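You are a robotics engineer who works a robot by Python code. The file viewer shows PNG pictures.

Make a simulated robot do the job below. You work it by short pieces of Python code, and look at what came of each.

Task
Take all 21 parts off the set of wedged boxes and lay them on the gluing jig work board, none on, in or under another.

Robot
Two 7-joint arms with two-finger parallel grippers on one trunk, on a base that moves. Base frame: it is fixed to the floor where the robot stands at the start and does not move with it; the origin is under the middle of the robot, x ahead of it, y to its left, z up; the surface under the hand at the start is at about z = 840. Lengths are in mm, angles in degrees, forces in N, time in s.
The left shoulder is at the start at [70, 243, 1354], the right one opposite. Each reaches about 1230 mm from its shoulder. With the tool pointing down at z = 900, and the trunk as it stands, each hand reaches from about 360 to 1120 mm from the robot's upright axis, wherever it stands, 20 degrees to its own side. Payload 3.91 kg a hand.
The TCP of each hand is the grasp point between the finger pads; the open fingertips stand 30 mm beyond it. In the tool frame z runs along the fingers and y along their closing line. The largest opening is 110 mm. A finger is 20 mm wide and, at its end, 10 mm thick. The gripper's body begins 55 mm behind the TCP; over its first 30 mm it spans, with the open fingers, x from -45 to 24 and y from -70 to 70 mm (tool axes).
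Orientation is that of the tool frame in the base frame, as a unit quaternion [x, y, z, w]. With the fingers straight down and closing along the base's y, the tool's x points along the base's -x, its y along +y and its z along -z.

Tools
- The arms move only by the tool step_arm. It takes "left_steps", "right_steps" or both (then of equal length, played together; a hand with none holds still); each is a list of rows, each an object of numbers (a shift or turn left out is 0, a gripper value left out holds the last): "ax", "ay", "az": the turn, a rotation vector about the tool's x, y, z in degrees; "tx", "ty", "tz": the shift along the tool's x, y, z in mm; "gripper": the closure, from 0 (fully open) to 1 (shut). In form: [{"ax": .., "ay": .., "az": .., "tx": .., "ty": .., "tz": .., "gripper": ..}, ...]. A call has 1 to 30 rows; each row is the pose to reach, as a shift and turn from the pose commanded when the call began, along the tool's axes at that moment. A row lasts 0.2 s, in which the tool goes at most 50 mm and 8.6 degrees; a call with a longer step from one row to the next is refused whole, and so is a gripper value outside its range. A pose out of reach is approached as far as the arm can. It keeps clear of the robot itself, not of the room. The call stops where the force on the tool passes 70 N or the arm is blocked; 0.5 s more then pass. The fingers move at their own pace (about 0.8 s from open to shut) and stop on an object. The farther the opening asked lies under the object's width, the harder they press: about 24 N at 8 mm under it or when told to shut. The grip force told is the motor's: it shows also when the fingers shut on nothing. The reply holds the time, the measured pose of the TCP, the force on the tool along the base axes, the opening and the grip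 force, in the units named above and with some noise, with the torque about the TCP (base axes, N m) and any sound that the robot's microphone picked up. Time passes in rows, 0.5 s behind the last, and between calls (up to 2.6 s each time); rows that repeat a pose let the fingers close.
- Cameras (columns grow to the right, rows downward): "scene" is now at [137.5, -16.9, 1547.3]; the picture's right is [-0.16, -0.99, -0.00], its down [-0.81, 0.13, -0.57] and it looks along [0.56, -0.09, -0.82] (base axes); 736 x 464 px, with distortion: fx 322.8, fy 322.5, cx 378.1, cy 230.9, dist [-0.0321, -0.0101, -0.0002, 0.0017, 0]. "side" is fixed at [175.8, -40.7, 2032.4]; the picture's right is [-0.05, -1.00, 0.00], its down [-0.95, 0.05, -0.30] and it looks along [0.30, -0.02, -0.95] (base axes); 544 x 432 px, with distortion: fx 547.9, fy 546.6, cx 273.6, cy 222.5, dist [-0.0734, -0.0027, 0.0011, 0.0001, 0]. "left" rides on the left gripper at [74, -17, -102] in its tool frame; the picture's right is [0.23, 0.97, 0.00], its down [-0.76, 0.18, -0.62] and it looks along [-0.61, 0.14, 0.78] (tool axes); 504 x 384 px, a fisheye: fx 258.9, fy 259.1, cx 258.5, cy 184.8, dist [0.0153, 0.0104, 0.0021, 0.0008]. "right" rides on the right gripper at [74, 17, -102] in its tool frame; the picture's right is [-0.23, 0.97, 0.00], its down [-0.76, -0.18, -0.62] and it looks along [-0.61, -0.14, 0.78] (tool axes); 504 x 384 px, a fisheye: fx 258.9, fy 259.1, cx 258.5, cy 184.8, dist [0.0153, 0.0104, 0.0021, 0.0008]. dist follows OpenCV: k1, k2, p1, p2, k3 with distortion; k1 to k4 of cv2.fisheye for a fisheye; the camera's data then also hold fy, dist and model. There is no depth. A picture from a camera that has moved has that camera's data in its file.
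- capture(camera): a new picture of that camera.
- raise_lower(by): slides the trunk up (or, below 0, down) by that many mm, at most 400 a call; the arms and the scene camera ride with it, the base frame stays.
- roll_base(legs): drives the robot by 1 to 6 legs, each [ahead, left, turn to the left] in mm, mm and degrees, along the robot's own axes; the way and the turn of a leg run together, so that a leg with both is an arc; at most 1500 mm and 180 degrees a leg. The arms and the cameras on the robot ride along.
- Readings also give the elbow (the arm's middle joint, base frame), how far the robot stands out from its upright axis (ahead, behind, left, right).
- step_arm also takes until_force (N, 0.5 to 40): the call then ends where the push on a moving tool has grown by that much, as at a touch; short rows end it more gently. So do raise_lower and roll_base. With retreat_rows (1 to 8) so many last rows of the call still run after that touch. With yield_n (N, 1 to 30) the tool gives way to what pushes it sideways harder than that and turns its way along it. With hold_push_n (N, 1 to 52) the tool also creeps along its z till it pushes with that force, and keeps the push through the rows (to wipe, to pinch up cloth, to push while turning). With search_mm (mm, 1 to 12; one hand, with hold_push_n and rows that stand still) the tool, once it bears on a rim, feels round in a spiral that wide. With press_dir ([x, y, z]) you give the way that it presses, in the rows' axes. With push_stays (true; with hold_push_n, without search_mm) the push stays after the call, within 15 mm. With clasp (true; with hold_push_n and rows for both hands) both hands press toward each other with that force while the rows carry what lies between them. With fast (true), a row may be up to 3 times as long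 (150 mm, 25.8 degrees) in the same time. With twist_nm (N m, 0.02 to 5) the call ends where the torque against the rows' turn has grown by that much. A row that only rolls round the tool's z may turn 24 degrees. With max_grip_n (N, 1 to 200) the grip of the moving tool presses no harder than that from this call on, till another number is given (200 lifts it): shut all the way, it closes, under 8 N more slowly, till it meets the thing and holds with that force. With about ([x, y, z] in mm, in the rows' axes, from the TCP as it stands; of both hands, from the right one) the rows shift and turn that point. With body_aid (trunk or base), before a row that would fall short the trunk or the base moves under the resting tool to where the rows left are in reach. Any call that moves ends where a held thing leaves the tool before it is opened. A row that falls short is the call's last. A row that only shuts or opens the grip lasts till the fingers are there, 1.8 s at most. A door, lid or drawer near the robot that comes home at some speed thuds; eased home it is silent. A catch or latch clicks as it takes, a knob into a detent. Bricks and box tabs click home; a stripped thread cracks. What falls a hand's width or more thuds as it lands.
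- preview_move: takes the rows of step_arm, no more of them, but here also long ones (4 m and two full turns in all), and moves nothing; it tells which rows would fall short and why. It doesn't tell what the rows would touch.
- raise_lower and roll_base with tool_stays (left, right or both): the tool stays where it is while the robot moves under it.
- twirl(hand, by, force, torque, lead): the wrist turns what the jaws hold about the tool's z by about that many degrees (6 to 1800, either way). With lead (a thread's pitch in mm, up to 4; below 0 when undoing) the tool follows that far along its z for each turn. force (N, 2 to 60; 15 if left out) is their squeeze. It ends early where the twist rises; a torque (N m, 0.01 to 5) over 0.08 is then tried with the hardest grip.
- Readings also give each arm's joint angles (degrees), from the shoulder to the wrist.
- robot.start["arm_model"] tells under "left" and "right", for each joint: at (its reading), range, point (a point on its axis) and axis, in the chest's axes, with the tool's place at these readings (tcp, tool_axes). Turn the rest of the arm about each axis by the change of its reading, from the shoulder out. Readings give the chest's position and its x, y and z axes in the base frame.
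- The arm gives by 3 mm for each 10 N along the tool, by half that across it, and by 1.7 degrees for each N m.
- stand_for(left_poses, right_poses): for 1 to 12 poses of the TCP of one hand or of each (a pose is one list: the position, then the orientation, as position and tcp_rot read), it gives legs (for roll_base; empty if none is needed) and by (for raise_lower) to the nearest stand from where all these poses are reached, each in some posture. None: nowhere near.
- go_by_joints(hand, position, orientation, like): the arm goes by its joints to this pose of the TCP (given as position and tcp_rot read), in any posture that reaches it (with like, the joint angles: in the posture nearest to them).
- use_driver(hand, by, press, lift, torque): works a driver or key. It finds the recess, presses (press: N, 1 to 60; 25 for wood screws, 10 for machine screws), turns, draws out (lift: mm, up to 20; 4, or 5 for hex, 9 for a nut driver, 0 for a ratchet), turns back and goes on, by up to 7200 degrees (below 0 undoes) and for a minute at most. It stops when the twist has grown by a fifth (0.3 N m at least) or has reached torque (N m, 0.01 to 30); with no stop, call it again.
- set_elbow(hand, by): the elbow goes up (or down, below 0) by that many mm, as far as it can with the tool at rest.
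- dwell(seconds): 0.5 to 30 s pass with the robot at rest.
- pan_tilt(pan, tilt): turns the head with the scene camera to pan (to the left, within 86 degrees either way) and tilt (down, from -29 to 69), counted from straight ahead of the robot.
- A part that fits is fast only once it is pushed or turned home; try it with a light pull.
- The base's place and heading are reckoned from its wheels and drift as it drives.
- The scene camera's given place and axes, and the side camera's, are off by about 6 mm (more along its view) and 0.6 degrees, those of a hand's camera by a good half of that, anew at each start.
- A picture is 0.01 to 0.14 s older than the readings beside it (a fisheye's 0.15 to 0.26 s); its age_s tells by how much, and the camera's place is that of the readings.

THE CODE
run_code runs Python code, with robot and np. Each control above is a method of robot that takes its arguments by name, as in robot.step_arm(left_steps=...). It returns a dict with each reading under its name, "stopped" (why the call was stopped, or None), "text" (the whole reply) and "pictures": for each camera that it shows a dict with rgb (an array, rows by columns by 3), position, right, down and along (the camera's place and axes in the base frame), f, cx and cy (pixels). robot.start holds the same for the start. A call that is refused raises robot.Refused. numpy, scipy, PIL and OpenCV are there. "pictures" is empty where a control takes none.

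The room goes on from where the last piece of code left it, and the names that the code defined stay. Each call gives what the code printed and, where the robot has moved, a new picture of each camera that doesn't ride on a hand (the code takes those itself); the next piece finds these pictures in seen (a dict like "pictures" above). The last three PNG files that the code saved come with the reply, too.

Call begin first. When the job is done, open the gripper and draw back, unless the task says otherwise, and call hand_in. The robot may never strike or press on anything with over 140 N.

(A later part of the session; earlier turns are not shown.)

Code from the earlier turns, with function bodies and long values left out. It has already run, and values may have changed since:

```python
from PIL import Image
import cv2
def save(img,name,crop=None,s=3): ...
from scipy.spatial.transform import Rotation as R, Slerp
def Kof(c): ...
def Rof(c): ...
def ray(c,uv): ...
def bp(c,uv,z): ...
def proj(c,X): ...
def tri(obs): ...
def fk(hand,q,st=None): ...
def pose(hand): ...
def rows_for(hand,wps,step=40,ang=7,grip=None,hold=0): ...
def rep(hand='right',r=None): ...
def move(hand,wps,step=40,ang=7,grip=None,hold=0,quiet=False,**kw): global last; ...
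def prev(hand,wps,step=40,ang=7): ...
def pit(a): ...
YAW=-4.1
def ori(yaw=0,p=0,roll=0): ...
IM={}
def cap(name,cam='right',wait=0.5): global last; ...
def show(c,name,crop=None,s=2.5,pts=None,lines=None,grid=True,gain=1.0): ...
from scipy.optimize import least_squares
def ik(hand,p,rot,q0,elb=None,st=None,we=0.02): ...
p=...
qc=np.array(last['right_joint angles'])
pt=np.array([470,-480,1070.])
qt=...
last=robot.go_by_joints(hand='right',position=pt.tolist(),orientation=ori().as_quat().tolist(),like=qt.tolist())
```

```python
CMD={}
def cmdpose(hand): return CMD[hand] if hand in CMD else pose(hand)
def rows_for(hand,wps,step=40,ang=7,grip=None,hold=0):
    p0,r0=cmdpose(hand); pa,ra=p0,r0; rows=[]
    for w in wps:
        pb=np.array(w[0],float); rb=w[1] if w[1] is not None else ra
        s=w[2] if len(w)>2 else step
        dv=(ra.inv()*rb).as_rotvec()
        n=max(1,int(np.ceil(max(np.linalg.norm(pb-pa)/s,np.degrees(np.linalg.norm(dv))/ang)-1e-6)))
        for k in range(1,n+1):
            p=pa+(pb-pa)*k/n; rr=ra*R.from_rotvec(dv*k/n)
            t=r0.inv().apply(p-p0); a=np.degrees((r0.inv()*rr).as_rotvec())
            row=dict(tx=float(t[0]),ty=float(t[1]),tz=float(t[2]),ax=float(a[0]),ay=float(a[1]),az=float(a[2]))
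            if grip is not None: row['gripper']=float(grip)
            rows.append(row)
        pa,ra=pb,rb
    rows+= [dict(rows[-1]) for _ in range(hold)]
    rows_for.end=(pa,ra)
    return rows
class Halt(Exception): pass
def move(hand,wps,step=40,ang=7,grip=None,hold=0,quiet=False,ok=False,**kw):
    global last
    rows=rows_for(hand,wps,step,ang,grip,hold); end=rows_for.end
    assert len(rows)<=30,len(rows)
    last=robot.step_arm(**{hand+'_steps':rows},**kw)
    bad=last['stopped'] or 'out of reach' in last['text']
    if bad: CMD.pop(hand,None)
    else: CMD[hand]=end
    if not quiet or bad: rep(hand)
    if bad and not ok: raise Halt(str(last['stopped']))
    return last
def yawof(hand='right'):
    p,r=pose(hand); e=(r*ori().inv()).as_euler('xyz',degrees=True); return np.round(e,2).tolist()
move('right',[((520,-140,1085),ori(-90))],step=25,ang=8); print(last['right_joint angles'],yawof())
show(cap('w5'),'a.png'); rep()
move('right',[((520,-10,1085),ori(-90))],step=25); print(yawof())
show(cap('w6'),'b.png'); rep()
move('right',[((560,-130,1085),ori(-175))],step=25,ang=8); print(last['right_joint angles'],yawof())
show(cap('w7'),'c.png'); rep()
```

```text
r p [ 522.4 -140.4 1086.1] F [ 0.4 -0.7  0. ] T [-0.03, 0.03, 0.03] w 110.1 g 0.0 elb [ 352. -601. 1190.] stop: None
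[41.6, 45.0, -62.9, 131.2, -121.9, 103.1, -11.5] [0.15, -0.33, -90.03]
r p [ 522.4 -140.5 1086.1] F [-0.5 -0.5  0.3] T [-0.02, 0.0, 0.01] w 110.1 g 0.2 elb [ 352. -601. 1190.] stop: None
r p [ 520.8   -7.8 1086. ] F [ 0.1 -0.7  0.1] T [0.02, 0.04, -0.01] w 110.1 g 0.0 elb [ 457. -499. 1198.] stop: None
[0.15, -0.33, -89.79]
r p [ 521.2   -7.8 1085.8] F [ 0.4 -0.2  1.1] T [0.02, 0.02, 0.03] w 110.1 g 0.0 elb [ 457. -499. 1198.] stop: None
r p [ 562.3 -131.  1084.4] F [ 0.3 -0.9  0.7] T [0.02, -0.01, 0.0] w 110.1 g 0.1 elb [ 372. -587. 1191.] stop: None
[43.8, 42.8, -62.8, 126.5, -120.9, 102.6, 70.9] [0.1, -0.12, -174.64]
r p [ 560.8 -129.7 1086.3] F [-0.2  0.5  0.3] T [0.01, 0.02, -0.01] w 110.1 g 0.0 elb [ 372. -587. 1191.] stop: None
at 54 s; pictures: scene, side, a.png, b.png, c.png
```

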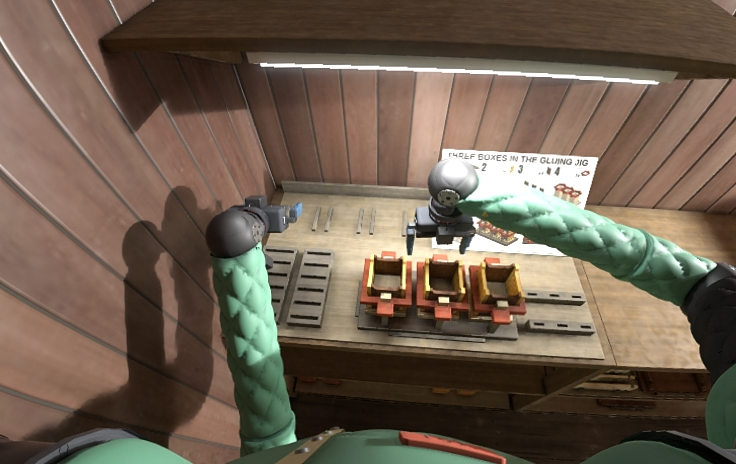

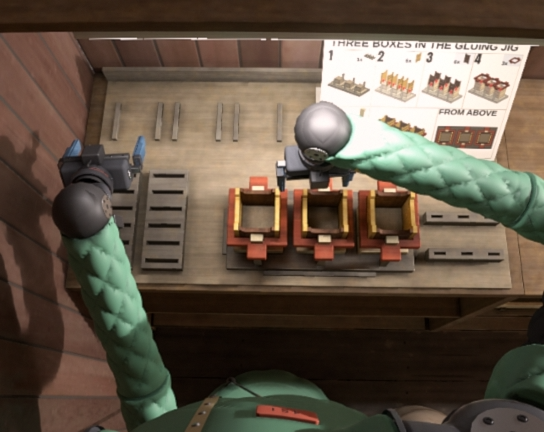

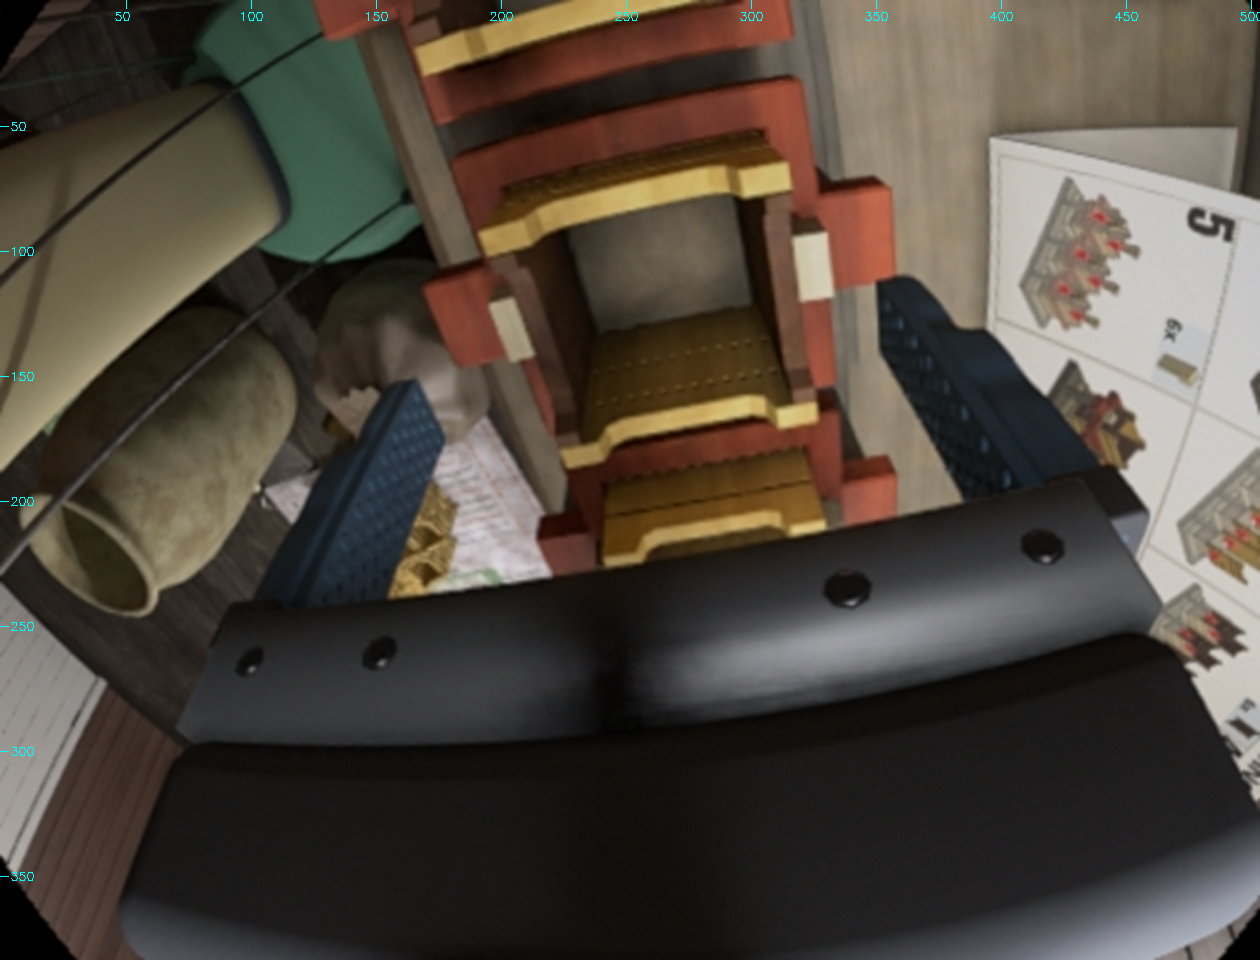

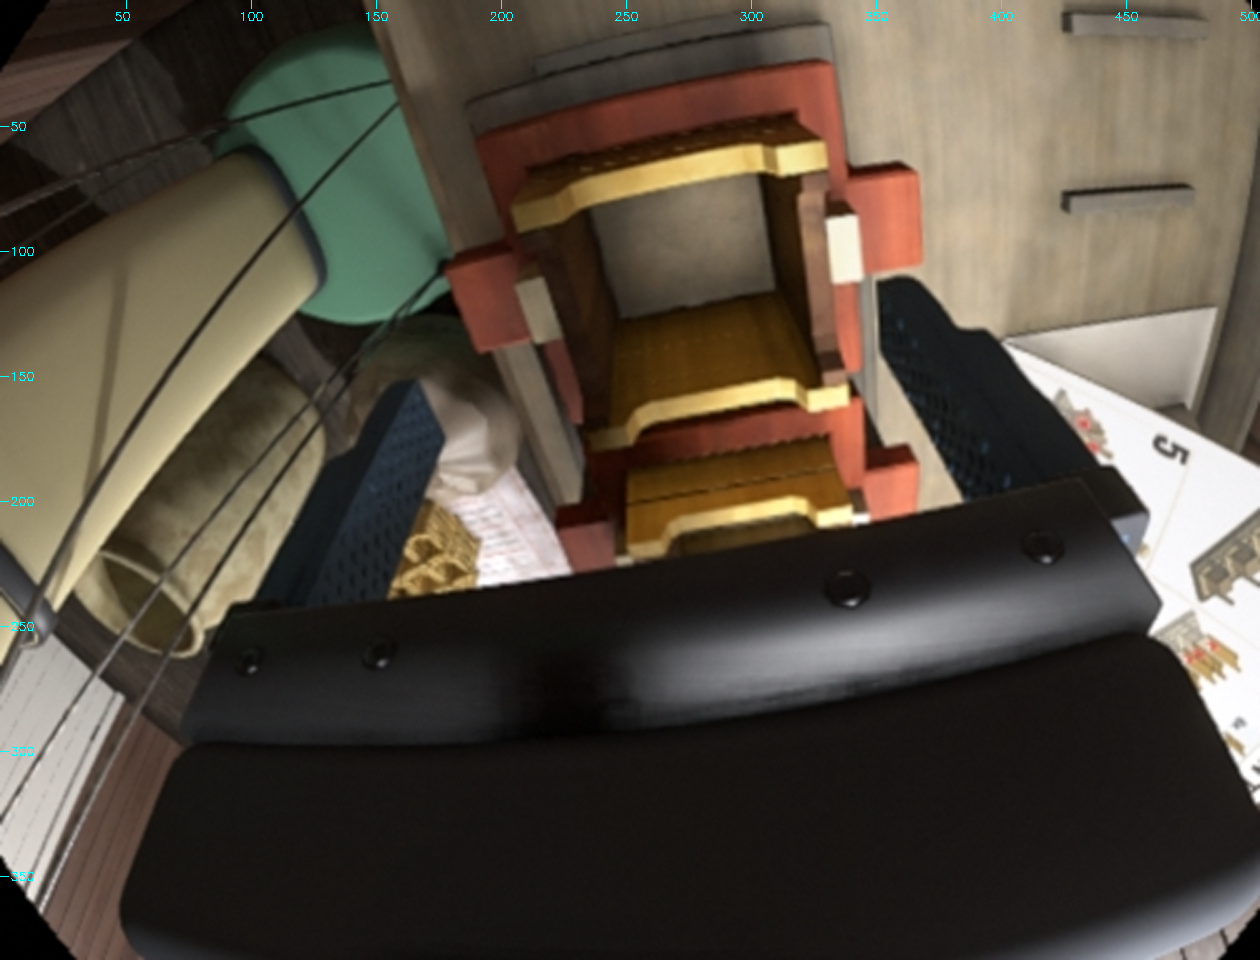

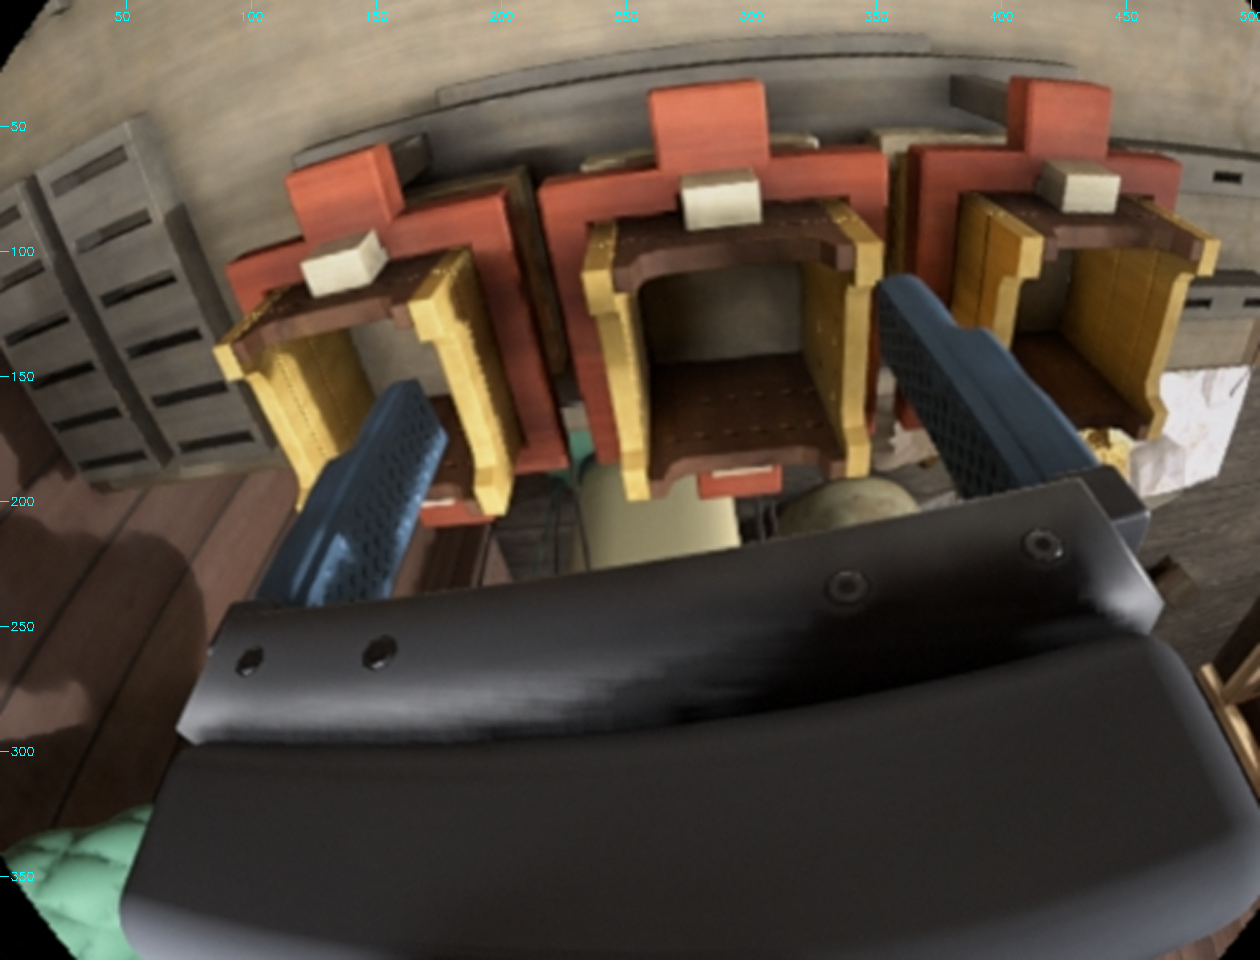

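```python
def px(X,Y,s=2.5,o=(0,0)): return np.array([(X+.5)/s-.5+o[0],(Y+.5)/s-.5+o[1]])
OBS={
'w3N':{'v1':(918,115),'v2':(723,234),'w2':(122,421),'w4':(243,103)},
'w2N':{'v1':(1193,101),'v2':(1060,186),'v4':(760,290),'w2':(335,347),'w5':(513,331)},
'w1N':{'v4':(1103,242),'w2':(691,254),'w6':(540,313)},
'w2F':{'w5':(814,266),'w7':(722,204)},
'w1F':{'w6':(845,248),'w7':(338,272)},
't2N-':{'v2':(992,87),'v4':(682,184),'w2':(279,263),'w5':(458,365)},
't2N+':{'v2':(1077,87),'v4':(792,170),'w2':(360,228),'w5':(425,289)},
't1N-':{'v4':(1034,137),'w2':(612,150),'w6':(480,352)},
't1N+':{'v4':(1120,136),'w2':(720,130),'w6':(447,266)},
't3N-':{'v1':(853,24),'v2':(650,138),'v4':(340,288)},
't3N+':{'v1':(942,18),'v2':(751,122),'v4':(425,256)},
't2F-':{'w4':(682,349),'w5':(893,280),'w7':(764,81)},
't2F+':{'w4':(772,331),'w5':(891,187),'w7':(651,92)},
't1F-':{'w3':(679,366),'w4':(1008,292),'w6':(921,263),'w7':(376,149)},
't1F+':{'w3':(769,348),'w4':(1083,284),'w6':(918,172),'w7':(287,180)},
'e2LF':{'v2':(1147,398),'v4':(897,501),'w2':(502,538),'w3':(412,360),'w4':(849,238),'w5':(767,178),'w7':(598,290)},
'e2RF':{'w3':(231,408),'w4':(579,297),'w5':(797,414),'w7':(869,264)},
'e2LN':{'v2':(1178,237),'w3':(316,133),'w5':(498,241),'w7':(637,481)},
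'e2RN':{'v2':(1005,255),'v4':(653,392),'w2':(244,441),'w4':(507,48),'w5':(580,458),'w7':(857,462)},
'e1LF':{'w2':(846,486),'w3':(845,259),'w4':(1209,201),'w6':(801,157),'w7':(229,362)},
'e1RF':{'w2':(634,524),'w3':(577,318),'w4':(1018,216),'w6':(828,398),'w7':(426,320)},
'e1RN':{'v4':(1049,322),'w2':(575,354),'w3':(499,68),'w6':(608,439),'w7':(495,499)},
'e1LN':{'v4':(1220,297),'w2':(834,302),'w6':(534,215)},
'e3LF':{'v1':(1043,338),'v2':(865,452),'w4':(415,341),'w7':(1031,257)},
'e3RF':{'v1':(860,371),'v2':(668,489),'w4':(232,390),'w7':(1208,258)},
'e3LN':{'v1':(1055,158),'v2':(856,278),'v4':(494,425),'w4':(317,118)},
'e3RN':{'v1':(849,181),'v2':(617,323),'v4':(305,468),'w4':(133,211)},
'f2LF':{'w2':(575,502),'w3':(517,336),'w4':(873,249),'w5':(802,82),'w7':(541,187)},
'f2LN':{'v2':(1152,149),'v4':(909,229),'w2':(479,265),'w5':(454,166)},
'f1LF':{'w2':(868,451),'w3':(870,266),'w6':(833,65),'w7':(227,265)},
'f1LN':{'v4':(1190,197),'w2':(850,183),'w6':(477,139)},
}
DEL=np.zeros(6)
def fix(c,d=None):
    d=DEL if d is None else d
    M=Rof(c); c2=dict(c); c2['position']=c['position']+M@d[:3]; M2=M@R.from_rotvec(np.radians(d[3:])).as_matrix()
    c2['right'],c2['down'],c2['along']=M2.T; return c2
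names=list(OBS); views=sorted({v for o in OBS.values() for v in o})
X0=np.array([tri([(IM[v],px(*u)) for v,u in OBS[n].items()])[0] for n in names])
def res(x):
    d=x[:6]; pv=x[6:6+6*len(views)].reshape(-1,6); X=x[6+6*len(views):].reshape(-1,3); e=[]
    for k,v in enumerate(views):
        c=fix(IM[v],d+pv[k]); ii=[i for i,n in enumerate(names) if v in OBS[n]]
        e.append(((proj(c,X[ii])-np.array([px(*OBS[names[i]][v]) for i in ii]))/0.5).ravel())
    e.append(d/np.array([3,3,3,.4,.4,.4])); e.append((pv/np.array([.4,.4,.4,.08,.08,.08])).ravel())
    return np.concatenate(e)
s=least_squares(res,np.r_[np.zeros(6+6*len(views)),X0.ravel()],loss='soft_l1')
DEL=s.x[:6]; print(DEL.round(2).tolist(),np.sqrt(np.mean(s.fun**2)))
XX=dict(zip(names,s.x[6+6*len(views):].reshape(-1,3)))
RB=R.from_euler('z',YAW,degrees=True)
for n in names: print(n,XX[n],RB.inv().apply(XX[n]),max(np.abs(proj(fix(IM[v]),XX[n])[0]-px(*u)).max() for v,u in OBS[n].items()).round(1))
```

```text
[0.06, -0.22, -0.14, 0.02, -0.01, 0.14] 1.3041142516107995
w3N [ 460.  -286.9  985.1] [ 479.3 -253.3  985.1] 1.7
w2N [ 469.6 -152.3  984.7] [ 479.3 -118.3  984.7] 1.8
w1N [479.4 -17.4 985.8] [479.4  16.9 985.8] 0.8
w2F [ 573.9 -158.6  986.3] [ 583.8 -117.2  986.3] 0.5
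w1F [583.6 -24.1 984.8] [583.8  17.7 984.8] 2.4
t2N- [ 432.6 -167.9  964.2] [ 443.5 -136.6  964.2] 1.7
t2N+ [ 436.6 -129.8  965.6] [444.8 -98.3 965.6] 2.3
t1N- [442.5 -34.3 963. ] [443.8  -2.6 963. ] 1.5
t1N+ [446.4   4.1 965. ] [444.9  36.1 965. ] 0.8
t3N- [ 423.8 -301.3  967.8] [ 444.3 -270.2  967.8] 1.5
t3N+ [ 427.2 -264.2  965.1] [ 445.  -233.   965.1] 1.3
t2F- [ 607.8 -180.9  965.2] [ 619.2 -137.   965.2] 1.4
t2F+ [ 610.9 -144.1  964.8] [ 619.7 -100.1  964.8] 1.1
t1F- [617.9 -45.1 965.1] [619.6  -0.8 965.1] 1.9
t1F+ [619.6  -8.9 967.5] [618.6  35.5 967.5] 1.6
e2LF [ 562. -118. 1010.] [ 569.   -77.5 1010. ] 4.4
e2RF [ 555.9 -198.8 1010.6] [ 568.7 -158.5 1010.6] 3.5
e2LN [ 487.  -112.9 1011.5] [ 493.9  -77.8 1011.5] 2.5
e2RN [ 481.3 -192.8 1012.6] [ 493.9 -157.9 1012.6] 3.3
e1LF [ 571.6   16.9 1011.4] [ 569.    57.7 1011.4] 1.2
e1RF [ 566.   -63.3 1011.7] [ 569.1  -22.7 1011.7] 1.3
e1RN [ 491.3  -58.4 1011.4] [ 494.2  -23.1 1011.4] 1.4
e1LN [ 496.7   22.1 1011.6] [ 493.9   57.5 1011.6] 1.2
e3LF [ 552.2 -253.2 1012.5] [ 568.8 -213.1 1012.5] 2.8
e3RF [ 545.7 -333.1 1011.9] [ 568.1 -293.2 1011.9] 0.9
e3LN [ 476.8 -247.8 1013.4] [ 493.3 -213.  1013.4] 3.7
e3RN [ 470.9 -326.9 1013.4] [ 493.1 -292.4 1013.4] 1.5
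f2LF [ 586.8 -100.2  965.1] [592.5 -58.  965.1] 1.2
f2LN [466.9 -92.  967.4] [472.3 -58.4 967.4] 1.7
f1LF [596.7  34.8 966.6] [592.7  77.4 966.6] 1.3
f1LN [476.2  44.  964.9] [471.8  78.  964.9] 1.1
at 54 s; pictures: none, as the robot has not moved
```

```python
def W(u,v,z): return RB.apply([u,v,z])
def B(p): return RB.inv().apply(p)
def ortho(c,z,ur,vr,s=6,g=10,gain=1.0,marks=None):
    if isinstance(c,str): c=IM[c]
    us=np.arange(ur[1],ur[0],-1/s); vs=np.arange(vr[1],vr[0],-1/s)
    V,U=np.meshgrid(vs,us); X=RB.apply(np.c_[U.ravel(),V.ravel(),np.full(U.size,z)])
    m=proj(c,X).astype(np.float32).reshape(U.shape+(2,))
    img=cv2.remap(c['rgb'],m[...,0],m[...,1],cv2.INTER_CUBIC); img=np.ascontiguousarray(np.clip(img*float(gain),0,255).astype(np.uint8))
    for u in range(int(np.ceil(ur[0]/g))*g,int(ur[1]),g):
        Y=int(round((ur[1]-u)*s)); cv2.putText(img,str(u),(2,Y+4),0,0.38,(0,255,255),1)
        for v in range(int(np.ceil(vr[0]/g))*g,int(vr[1]),g):
            Xp=int(round((vr[1]-v)*s)); cv2.circle(img,(Xp,Y),1,(0,255,255),-1)
    for v in range(int(np.ceil(vr[0]/g))*g,int(vr[1]),g):
        cv2.putText(img,str(v),(int(round((vr[1]-v)*s))-14,12),0,0.38,(0,255,255),1)
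    if marks is not None:
        for u,v in marks: cv2.drawMarker(img,(int(round((vr[1]-v)*s)),int(round((ur[1]-u)*s))),(255,0,255),cv2.MARKER_CROSS,12,1)
    return img
def sv(name,*ims):
    h=max(i.shape[0] for i in ims); Image.fromarray(np.hstack([np.pad(i,((0,h-i.shape[0]),(0,4),(0,0))) for i in ims])).save(name)
sv('a.png',ortho('w2',985,(460,605),(-45,80),5),ortho('w6',985,(460,605),(-45,80),5))
sv('b.png',ortho('w3',1011.5,(470,595),(-45,80),5),ortho('w6',1011.5,(470,595),(-45,80),5))
sv('c.png',ortho('w2',965.5,(435,630),(-55,90),4),ortho('w6',965.5,(435,630),(-55,90),4))
```

```text
at 54 s; pictures: a.png, b.png, c.png
```

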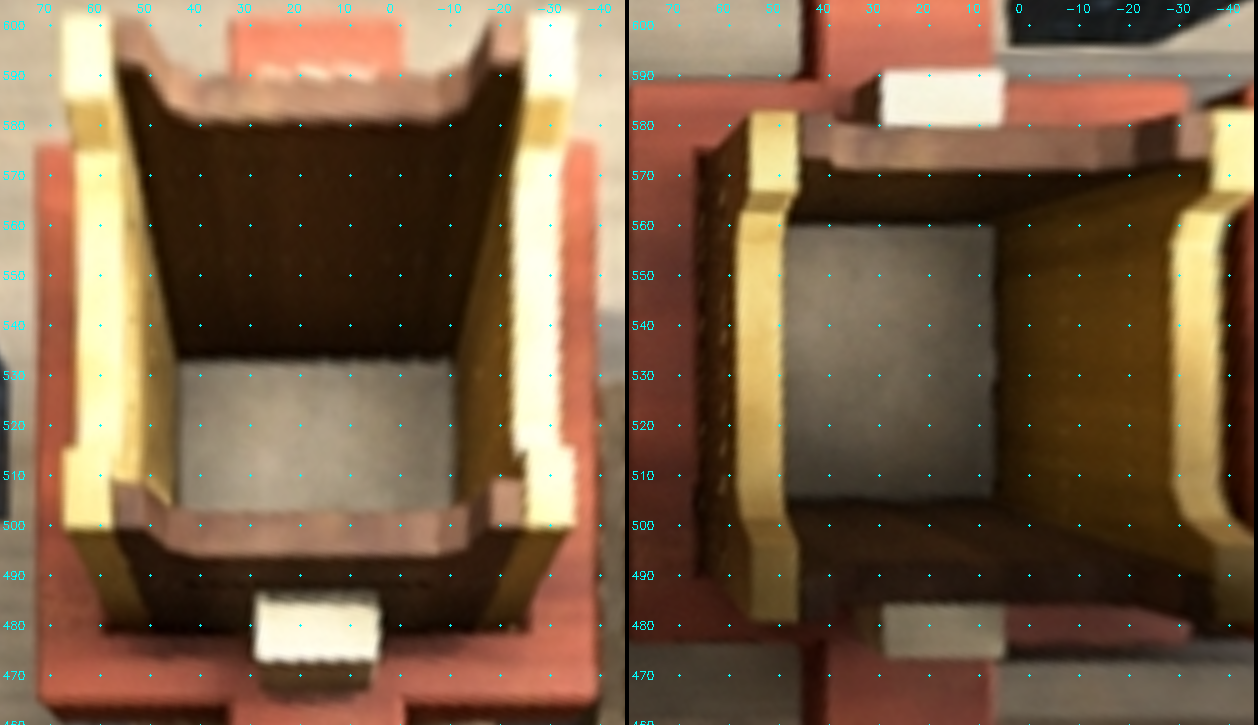

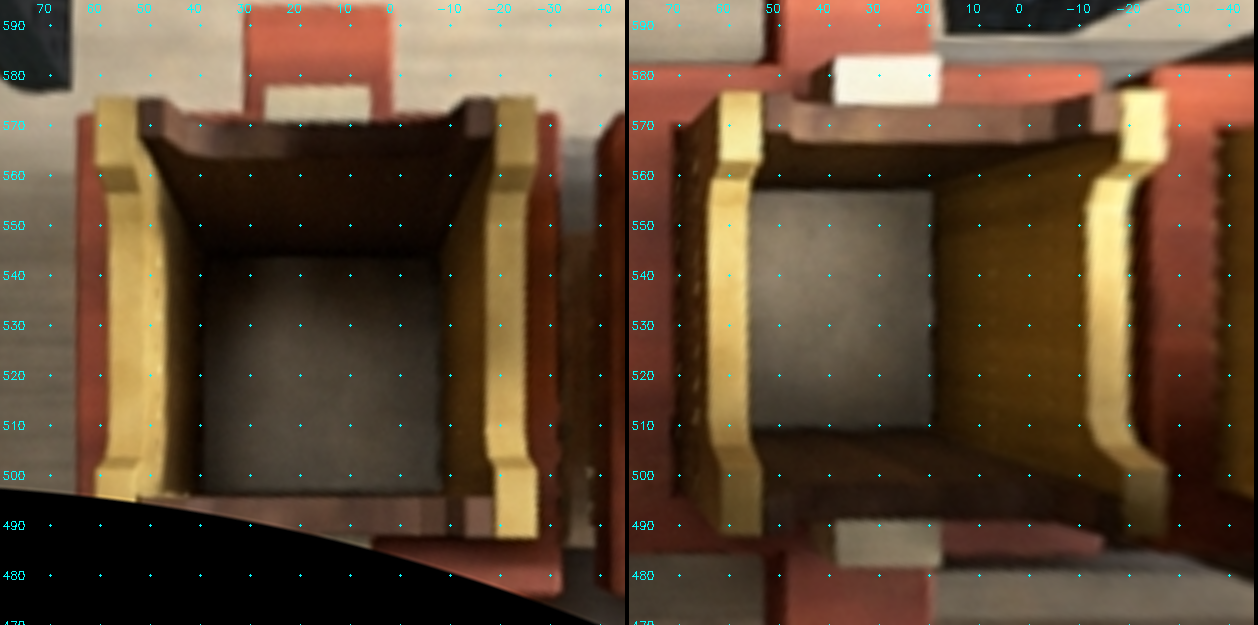

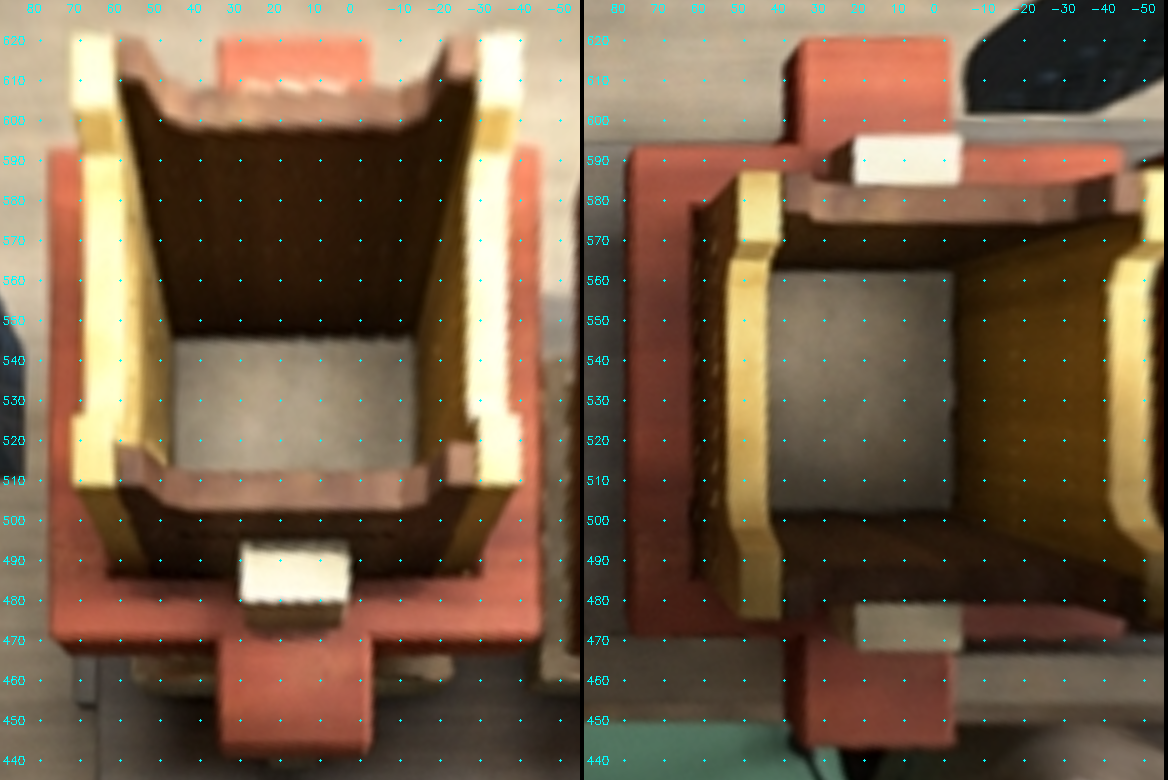

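```python
move('right',[(W(520,-250,1085),ori(-90))],step=25,ang=8)
cap('h0')
move('right',[(W(510,-440,1085),ori(0))],step=25,ang=8)
move('right',[(W(490,-440,985),ori(0))],step=25,ang=8)
cap('h1'); rep(); print(last['right_joint angles'])
move('right',[(W(550,-470,960),ori(0))],step=25,ang=8)
cap('h2'); rep()
move('right',[(W(520,-480,985),ori(0))],step=25,ang=8)
cap('h3'); rep()
show('h1','a.png'); show('h2','b.png')
sv('c.png',ortho('h1',862,(420,580),(-540,-350),3.3),ortho('h2',862,(420,580),(-540,-350),3.3))
```

```text
r p [ 501.3 -285.7 1086.5] F [-0.3 -0.1 -0.1] T [0.03, -0.01, 0.0] w 110.1 g 0.0 elb [ 263. -723. 1321.] stop: None
r p [ 480.9 -474.6 1085.7] F [-0.4  0.4 -0.4] T [-0.01, -0.02, 0.0] w 110.1 g 0.0 elb [ 121. -780. 1448.] stop: None
r p [ 460.3 -473.5  986.4] F [-0.1 -0.1  0.1] T [0.02, 0.03, -0.01] w 110.1 g 0.1 elb [ 133. -778. 1415.] stop: None
r p [ 460.2 -473.5  986.6] F [0.  1.2 0.3] T [-0.01, 0.02, -0.03] w 110.1 g 0.1 elb [ 133. -778. 1415.] stop: None
[39.2, 84.0, -76.2, 126.4, -118.1, 64.3, -127.8]
r p [ 517.  -509.8  961.4] F [ 0.4 -0.6 -0.3] T [0.0, -0.01, 0.01] w 110.1 g 0.0 elb [ 162. -768. 1396.] stop: None
r p [ 516.9 -509.4  961.4] F [ 0.4 -0.8  0.6] T [0.01, 0.02, 0.01] w 110.1 g 0.0 elb [ 162. -768. 1396.] stop: None
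r p [ 483.8 -516.1  987.7] F [-1.2 -0.1  0.3] T [0.01, -0.01, -0.03] w 110.1 g 0.1 elb [ 135. -778. 1428.] stop: None
r p [ 485.2 -516.7  986.3] F [-0.2 -1.   0.7] T [0.02, 0.0, 0.04] w 110.1 g 0.0 elb [ 135. -778. 1428.] stop: None
at 66 s; pictures: scene, side, a.png, b.png, c.png
```

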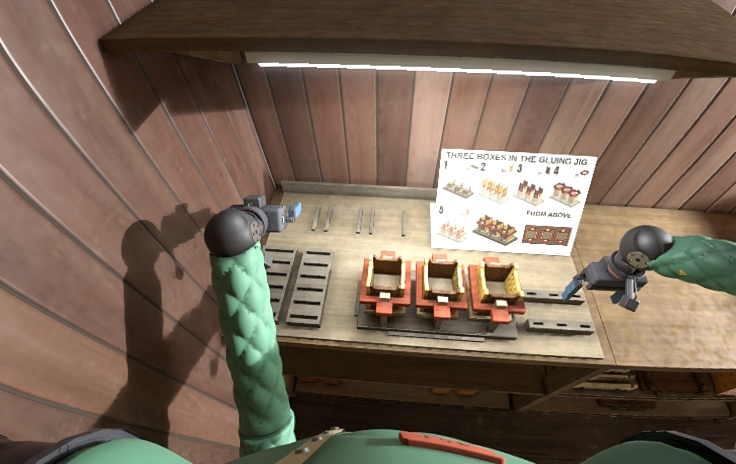

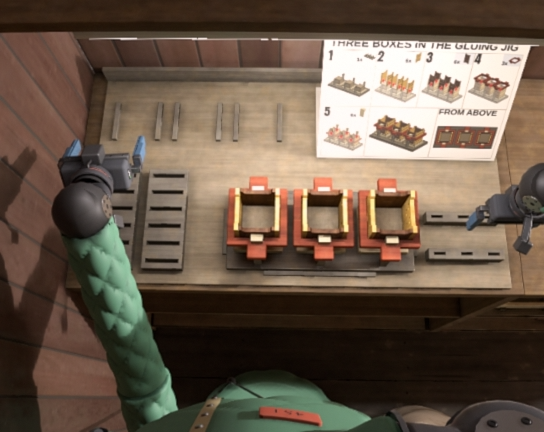

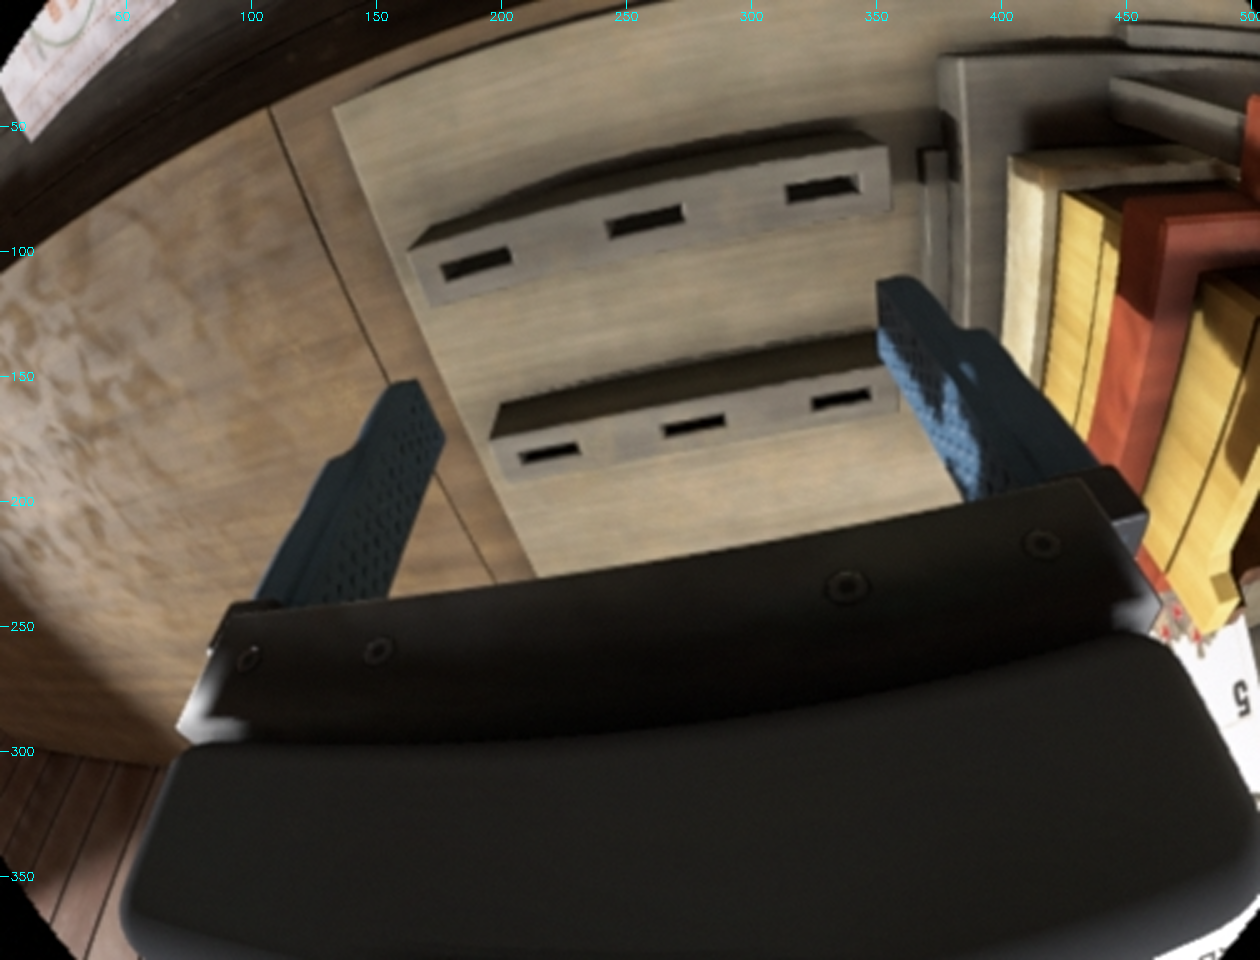

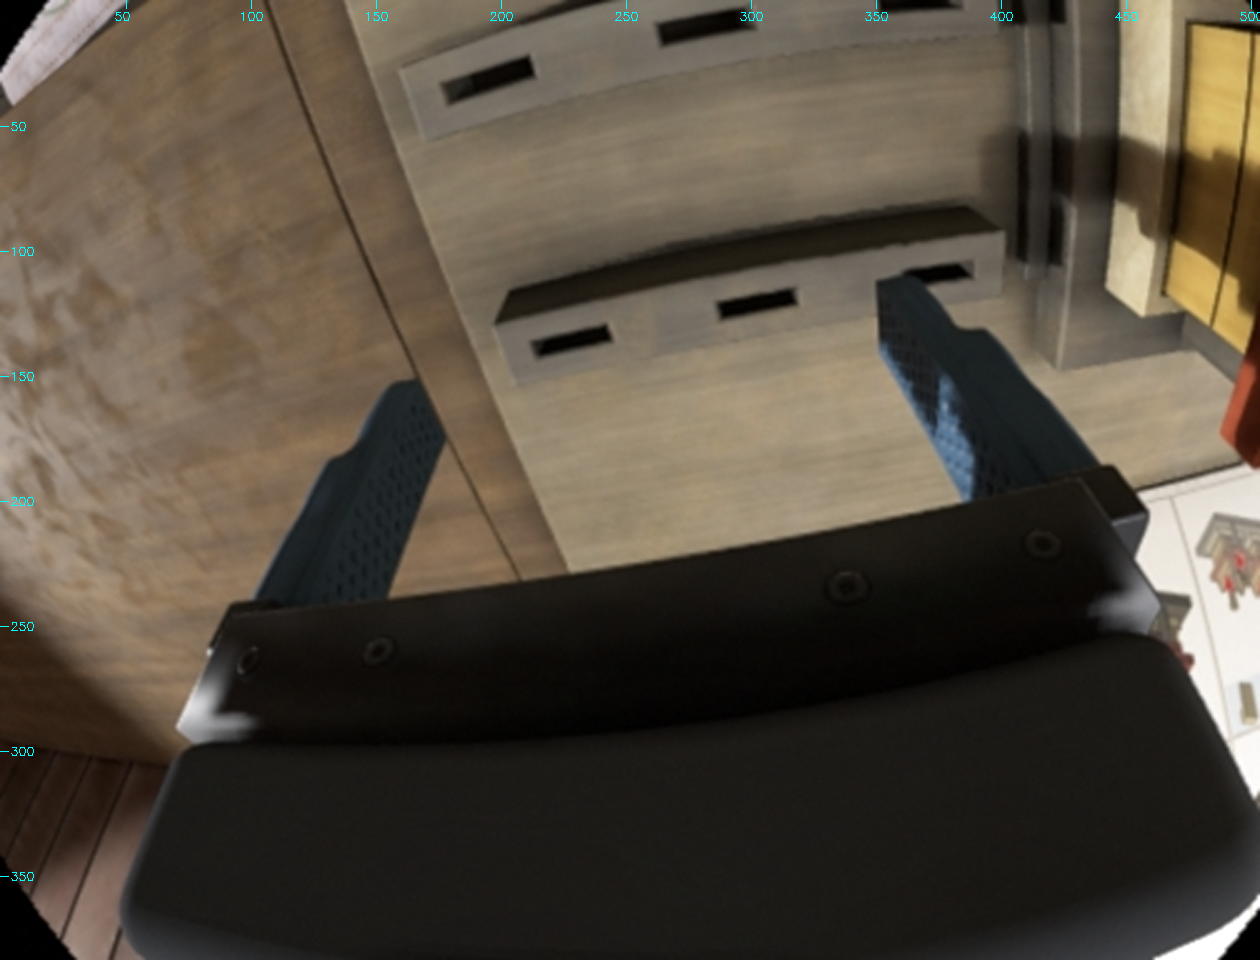

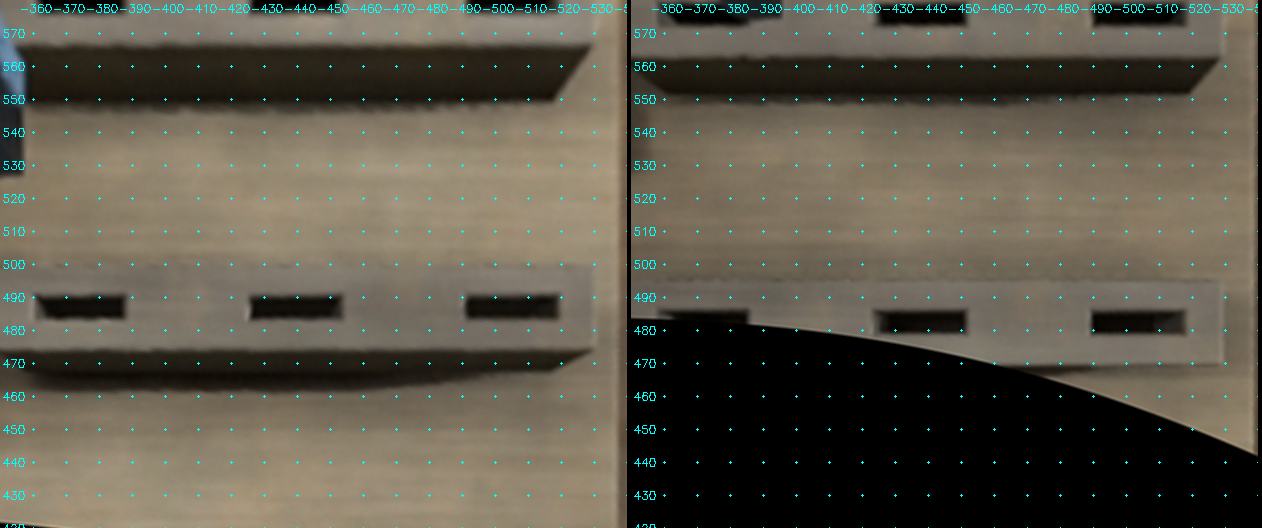

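```python
HO={ 'N3':{'h1':(476,264),'h2':(489,80),'v1':(397,197),'v2':(288,293),'v4':(148,384),'w4':(57,243)},
'N2':{'h1':(645,221),'h2':(707,27),'v1':(498,162),'v2':(371,264),'v4':(206,361)},
'N1':{'h1':(822,189),'v1':(608,131),'v2':(467,232),'v4':(276,335)},
'F3':{'h1':(549,453),'h2':(571,341),'v1':(449,325),'v2':(348,408),'v4':(213,480),'w4':(119,354)},
'F2':{'h1':(693,425),'h2':(757,304),'v1':(543,300),'w4':(174,327),'w7':(1227,177)},
'F1':{'h1':(841,400),'v1':(645,277),'v2':(517,365)}}
for n,o in HO.items():
    X,e=tri([(fix(IM[v]),px(*u)) for v,u in o.items()]); print(n,B(X),np.abs(e).max())
print(B(tri([(fix(IM['h1']),px(333,109)),(fix(IM['v1']),px(312,104)),(fix(IM['v2']),px(215,202))])[0]))
```

```text
N3 [ 481.5 -498.1  880.8] 0.7
N2 [ 481.9 -438.1  879.7] 1.0
N1 [ 481.7 -377.7  879.7] 0.6
F3 [ 566.5 -498.7  880.5] 0.7
F2 [ 566.2 -438.5  880.2] 1.2
F1 [ 566.1 -378.3  881.4] 0.4
[ 413.5 -541.2  850.7]
at 66 s; pictures: none, as the robot has not moved
```

```python
def gw(w): return float(np.clip(1-w/110,0,1))
def rebase(hand='right'):
    global last
    last=robot.dwell(seconds=0.5); CMD[hand]=pose(hand)
def fine(p,rot,hand='right',tol=0.6,n=3):
    for i in range(n+1):
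        rebase(hand); pp,rr=pose(hand); e=np.linalg.norm(pp-p); ea=np.degrees((rr.inv()*rot).magnitude())
        if (e<tol and ea<0.3) or i==n: break
        move(hand,[(p,rot)],step=10,quiet=True)
    CMD[hand]=(np.array(p,float),rot) if e<tol else (pp,rr)
    print('fine',B(pp),'err',B(pp-p),round(ea,2),'n',i)
def st(hand='right'): print('  at',B(pose(hand)[0]),'F',B(last[hand+'_contact_force']),'T',np.round(B(last[hand+'_ft_torque']),2).tolist(),'w',last[hand+'_grip_width'],'g',last[hand+'_grasp_force'],last['stopped'] or '')
BV=[17.3,-117.8,-253.0]; BU=531.6
move('right',[(W(490,-440,1080),ori()),(W(475.5,-253.1,1070),ori())],step=25,grip=gw(44))
print(last['right_joint angles'])
move('right',[(W(475.5,-253.1,1050),ori())],step=10)
fine(W(475.5,-253.1,1050),ori())
c=cap('g1'); 
def box(u0,u1,v0,v1,z): 
    P=[W(u0,v0,z),W(u1,v0,z),W(u1,v1,z),W(u0,v1,z)]; return [(P[i],P[(i+1)%4]) for i in range(4)]
def fingers(hand='right',dz=0):
    p,r=pose(hand); w=last[hand+'_grip_width']/2; L=[]
    for sg in (-1,1):
        P=[p+r.apply([x,sg*y,30+dz]) for x,y in ((-10,w),(10,w),(10,w+10),(-10,w+10))]; L+=[(P[i],P[(i+1)%4]) for i in range(4)]
    return L
show(fix(c),'a.png',(170,40,400,220),5,lines=box(473.3,485.3,-265.1,-241.1,985)+fingers()+fingers(dz=52))
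```

```text
r p [ 457.5 -286.3 1071.9] F [-0.2  0.2  1.1] T [-0.01, 0.01, 0.0] w 44.0 g 0.1 elb [ 246. -736. 1335.] stop: None
[48.9, 69.1, -76.7, 138.8, -118.8, 84.1, -106.5]
r p [ 457.1 -284.9 1052. ] F [0.4 0.  0.9] T [-0.01, -0.05, 0.03] w 44.0 g 0.1 elb [ 248. -734. 1329.] stop: None
fine [ 474.3 -253.3 1051. ] err [-1.2 -0.2  1. ] 0.33 n 3
at 74 s; pictures: scene, side, a.png
```

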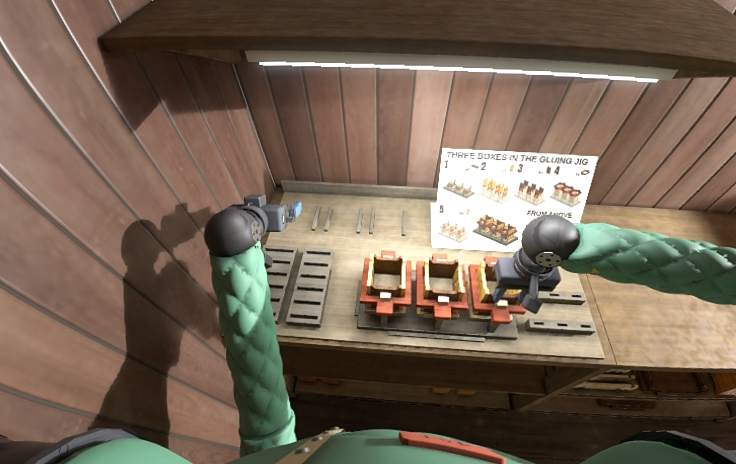

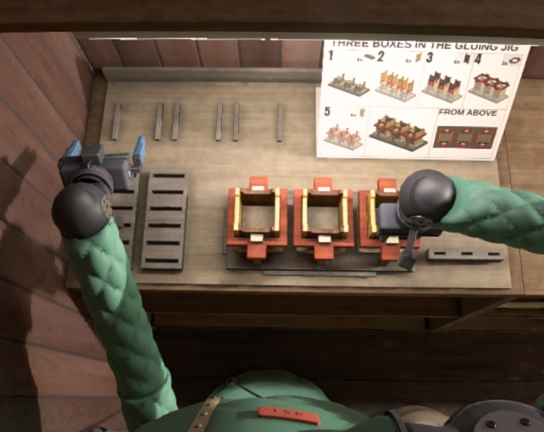

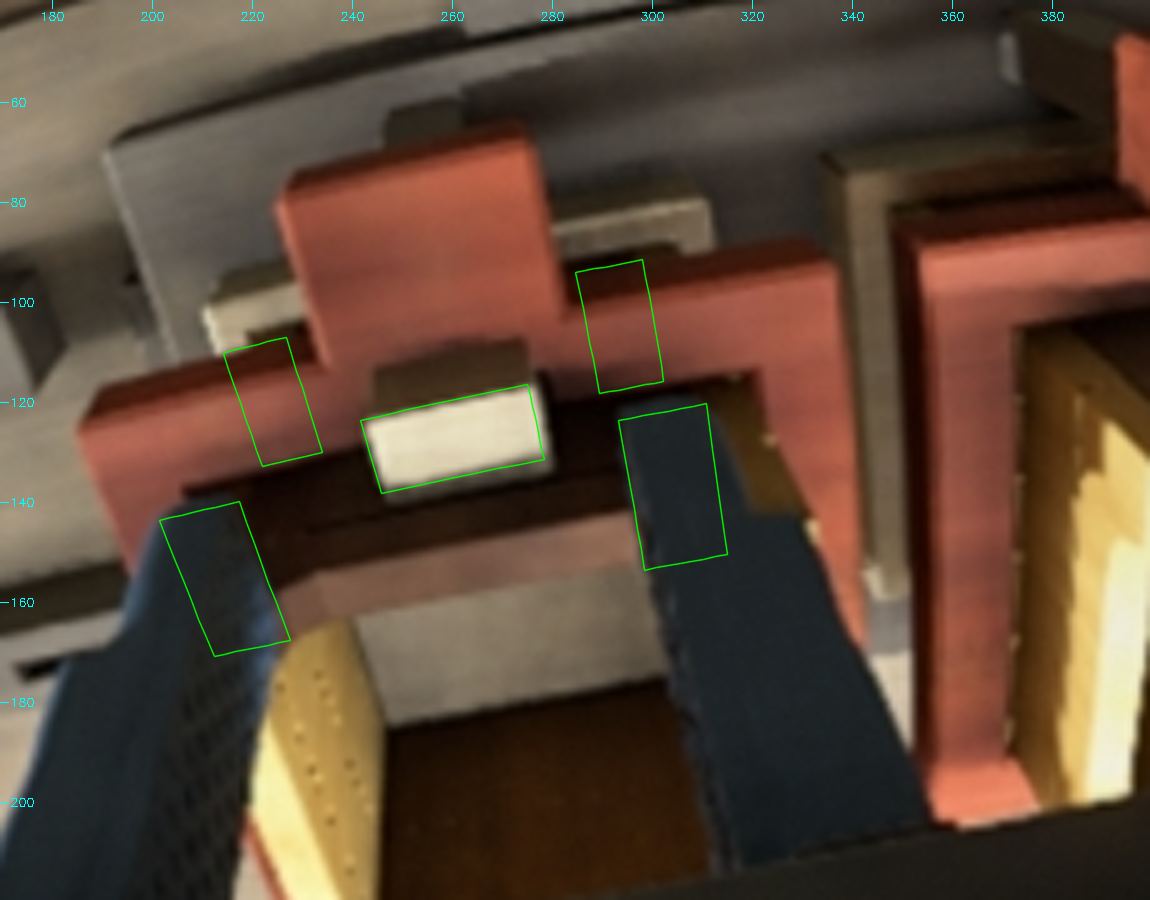

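```python
move('right',[(W(475.5,-253.1,998),ori())],step=5,until_force=5,quiet=True); st()
rebase(); st()
def grip(w,hand='right',**kw):
    global last
    last=robot.step_arm(**{hand+'_steps':[dict(gripper=gw(w))]*2},**kw); st(hand)
grip(0)
cap('g2')
p,r_=cmdpose('right')
for dz in (2,4,6):
    move('right',[(p+[0,0,dz],r_)],step=1,quiet=True,hold=1); st()
c=cap('g3'); show('g2','a.png',(150,20,420,230),4); show('g3','b.png',(150,20,420,230),4)
```

```text
r p [ 457.4 -288.2  999.5] F [-1.1  0.6  3.4] T [0.07, 0.02, -0.02] w 44.1 g 0.6 elb [ 245. -727. 1306.] stop: stopped in row 11 (right hand): the force on the tool changed by as much as was asked; the commanded pose now lies on the row's line, as far along as the tool got
Traceback (most recent call last):
  File "code19", line 2, in <module>
    move('right',[(W(475.5,-253.1,998),ori())],step=5,until_force=5,quiet=True); st()
    ~~~~^^^^^^^^^^^^^^^^^^^^^^^^^^^^^^^^^^^^^^^^^^^^^^^^^^^^^^^^^^^^^^^^^^^^^^^
  File "code13", line 31, in move
    if bad and not ok: raise Halt(str(last['stopped']))
                       ^^^^^^^^^^^^^^^^^^^^^^^^^^^^^^^^
Halt: stopped in row 11 (right hand): the force on the tool changed by as much as was asked; the commanded pose now lies on the row's line, as far along as the tool got
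at 77 s; pictures: scene, side
```

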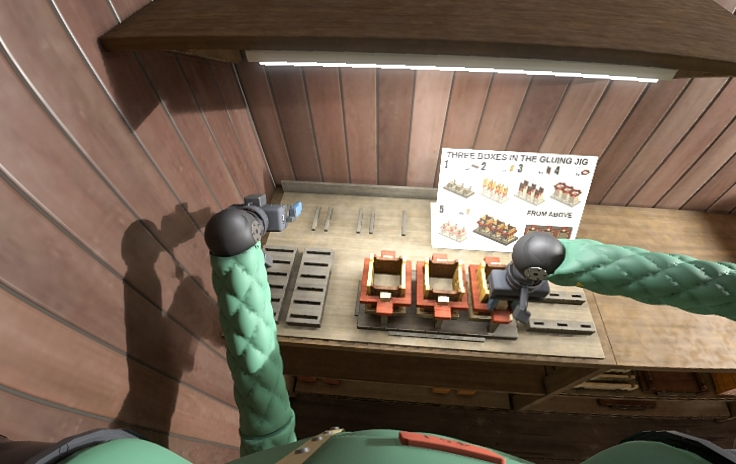

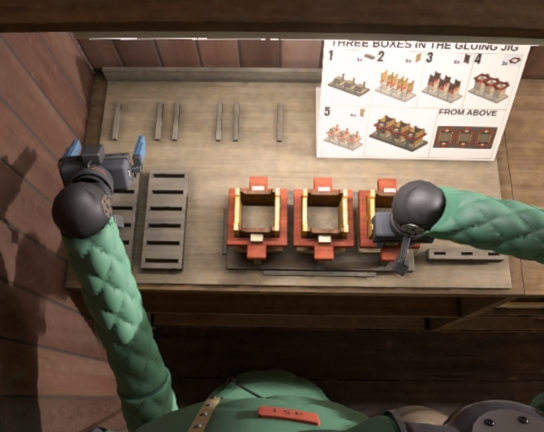

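```python
rebase(); st(); print(yawof())
c=cap('g2'); show(fix(c),'a.png',(150,20,420,230),4,lines=box(473.3,485.3,-265.1,-241.1,985)+fingers(),gain=1.5)
save(seen['scene']['rgb'],'b.png',(450,240,570,340),8)
```

```text
at [ 476.3 -254.8  999.5] F [1.1 1.4 1.6] T [0.02, -0.03, -0.05] w 44.1 g 0.2 
[-0.11, 0.23, 0.09]
at 78 s; pictures: scene, side, a.png, b.png
```

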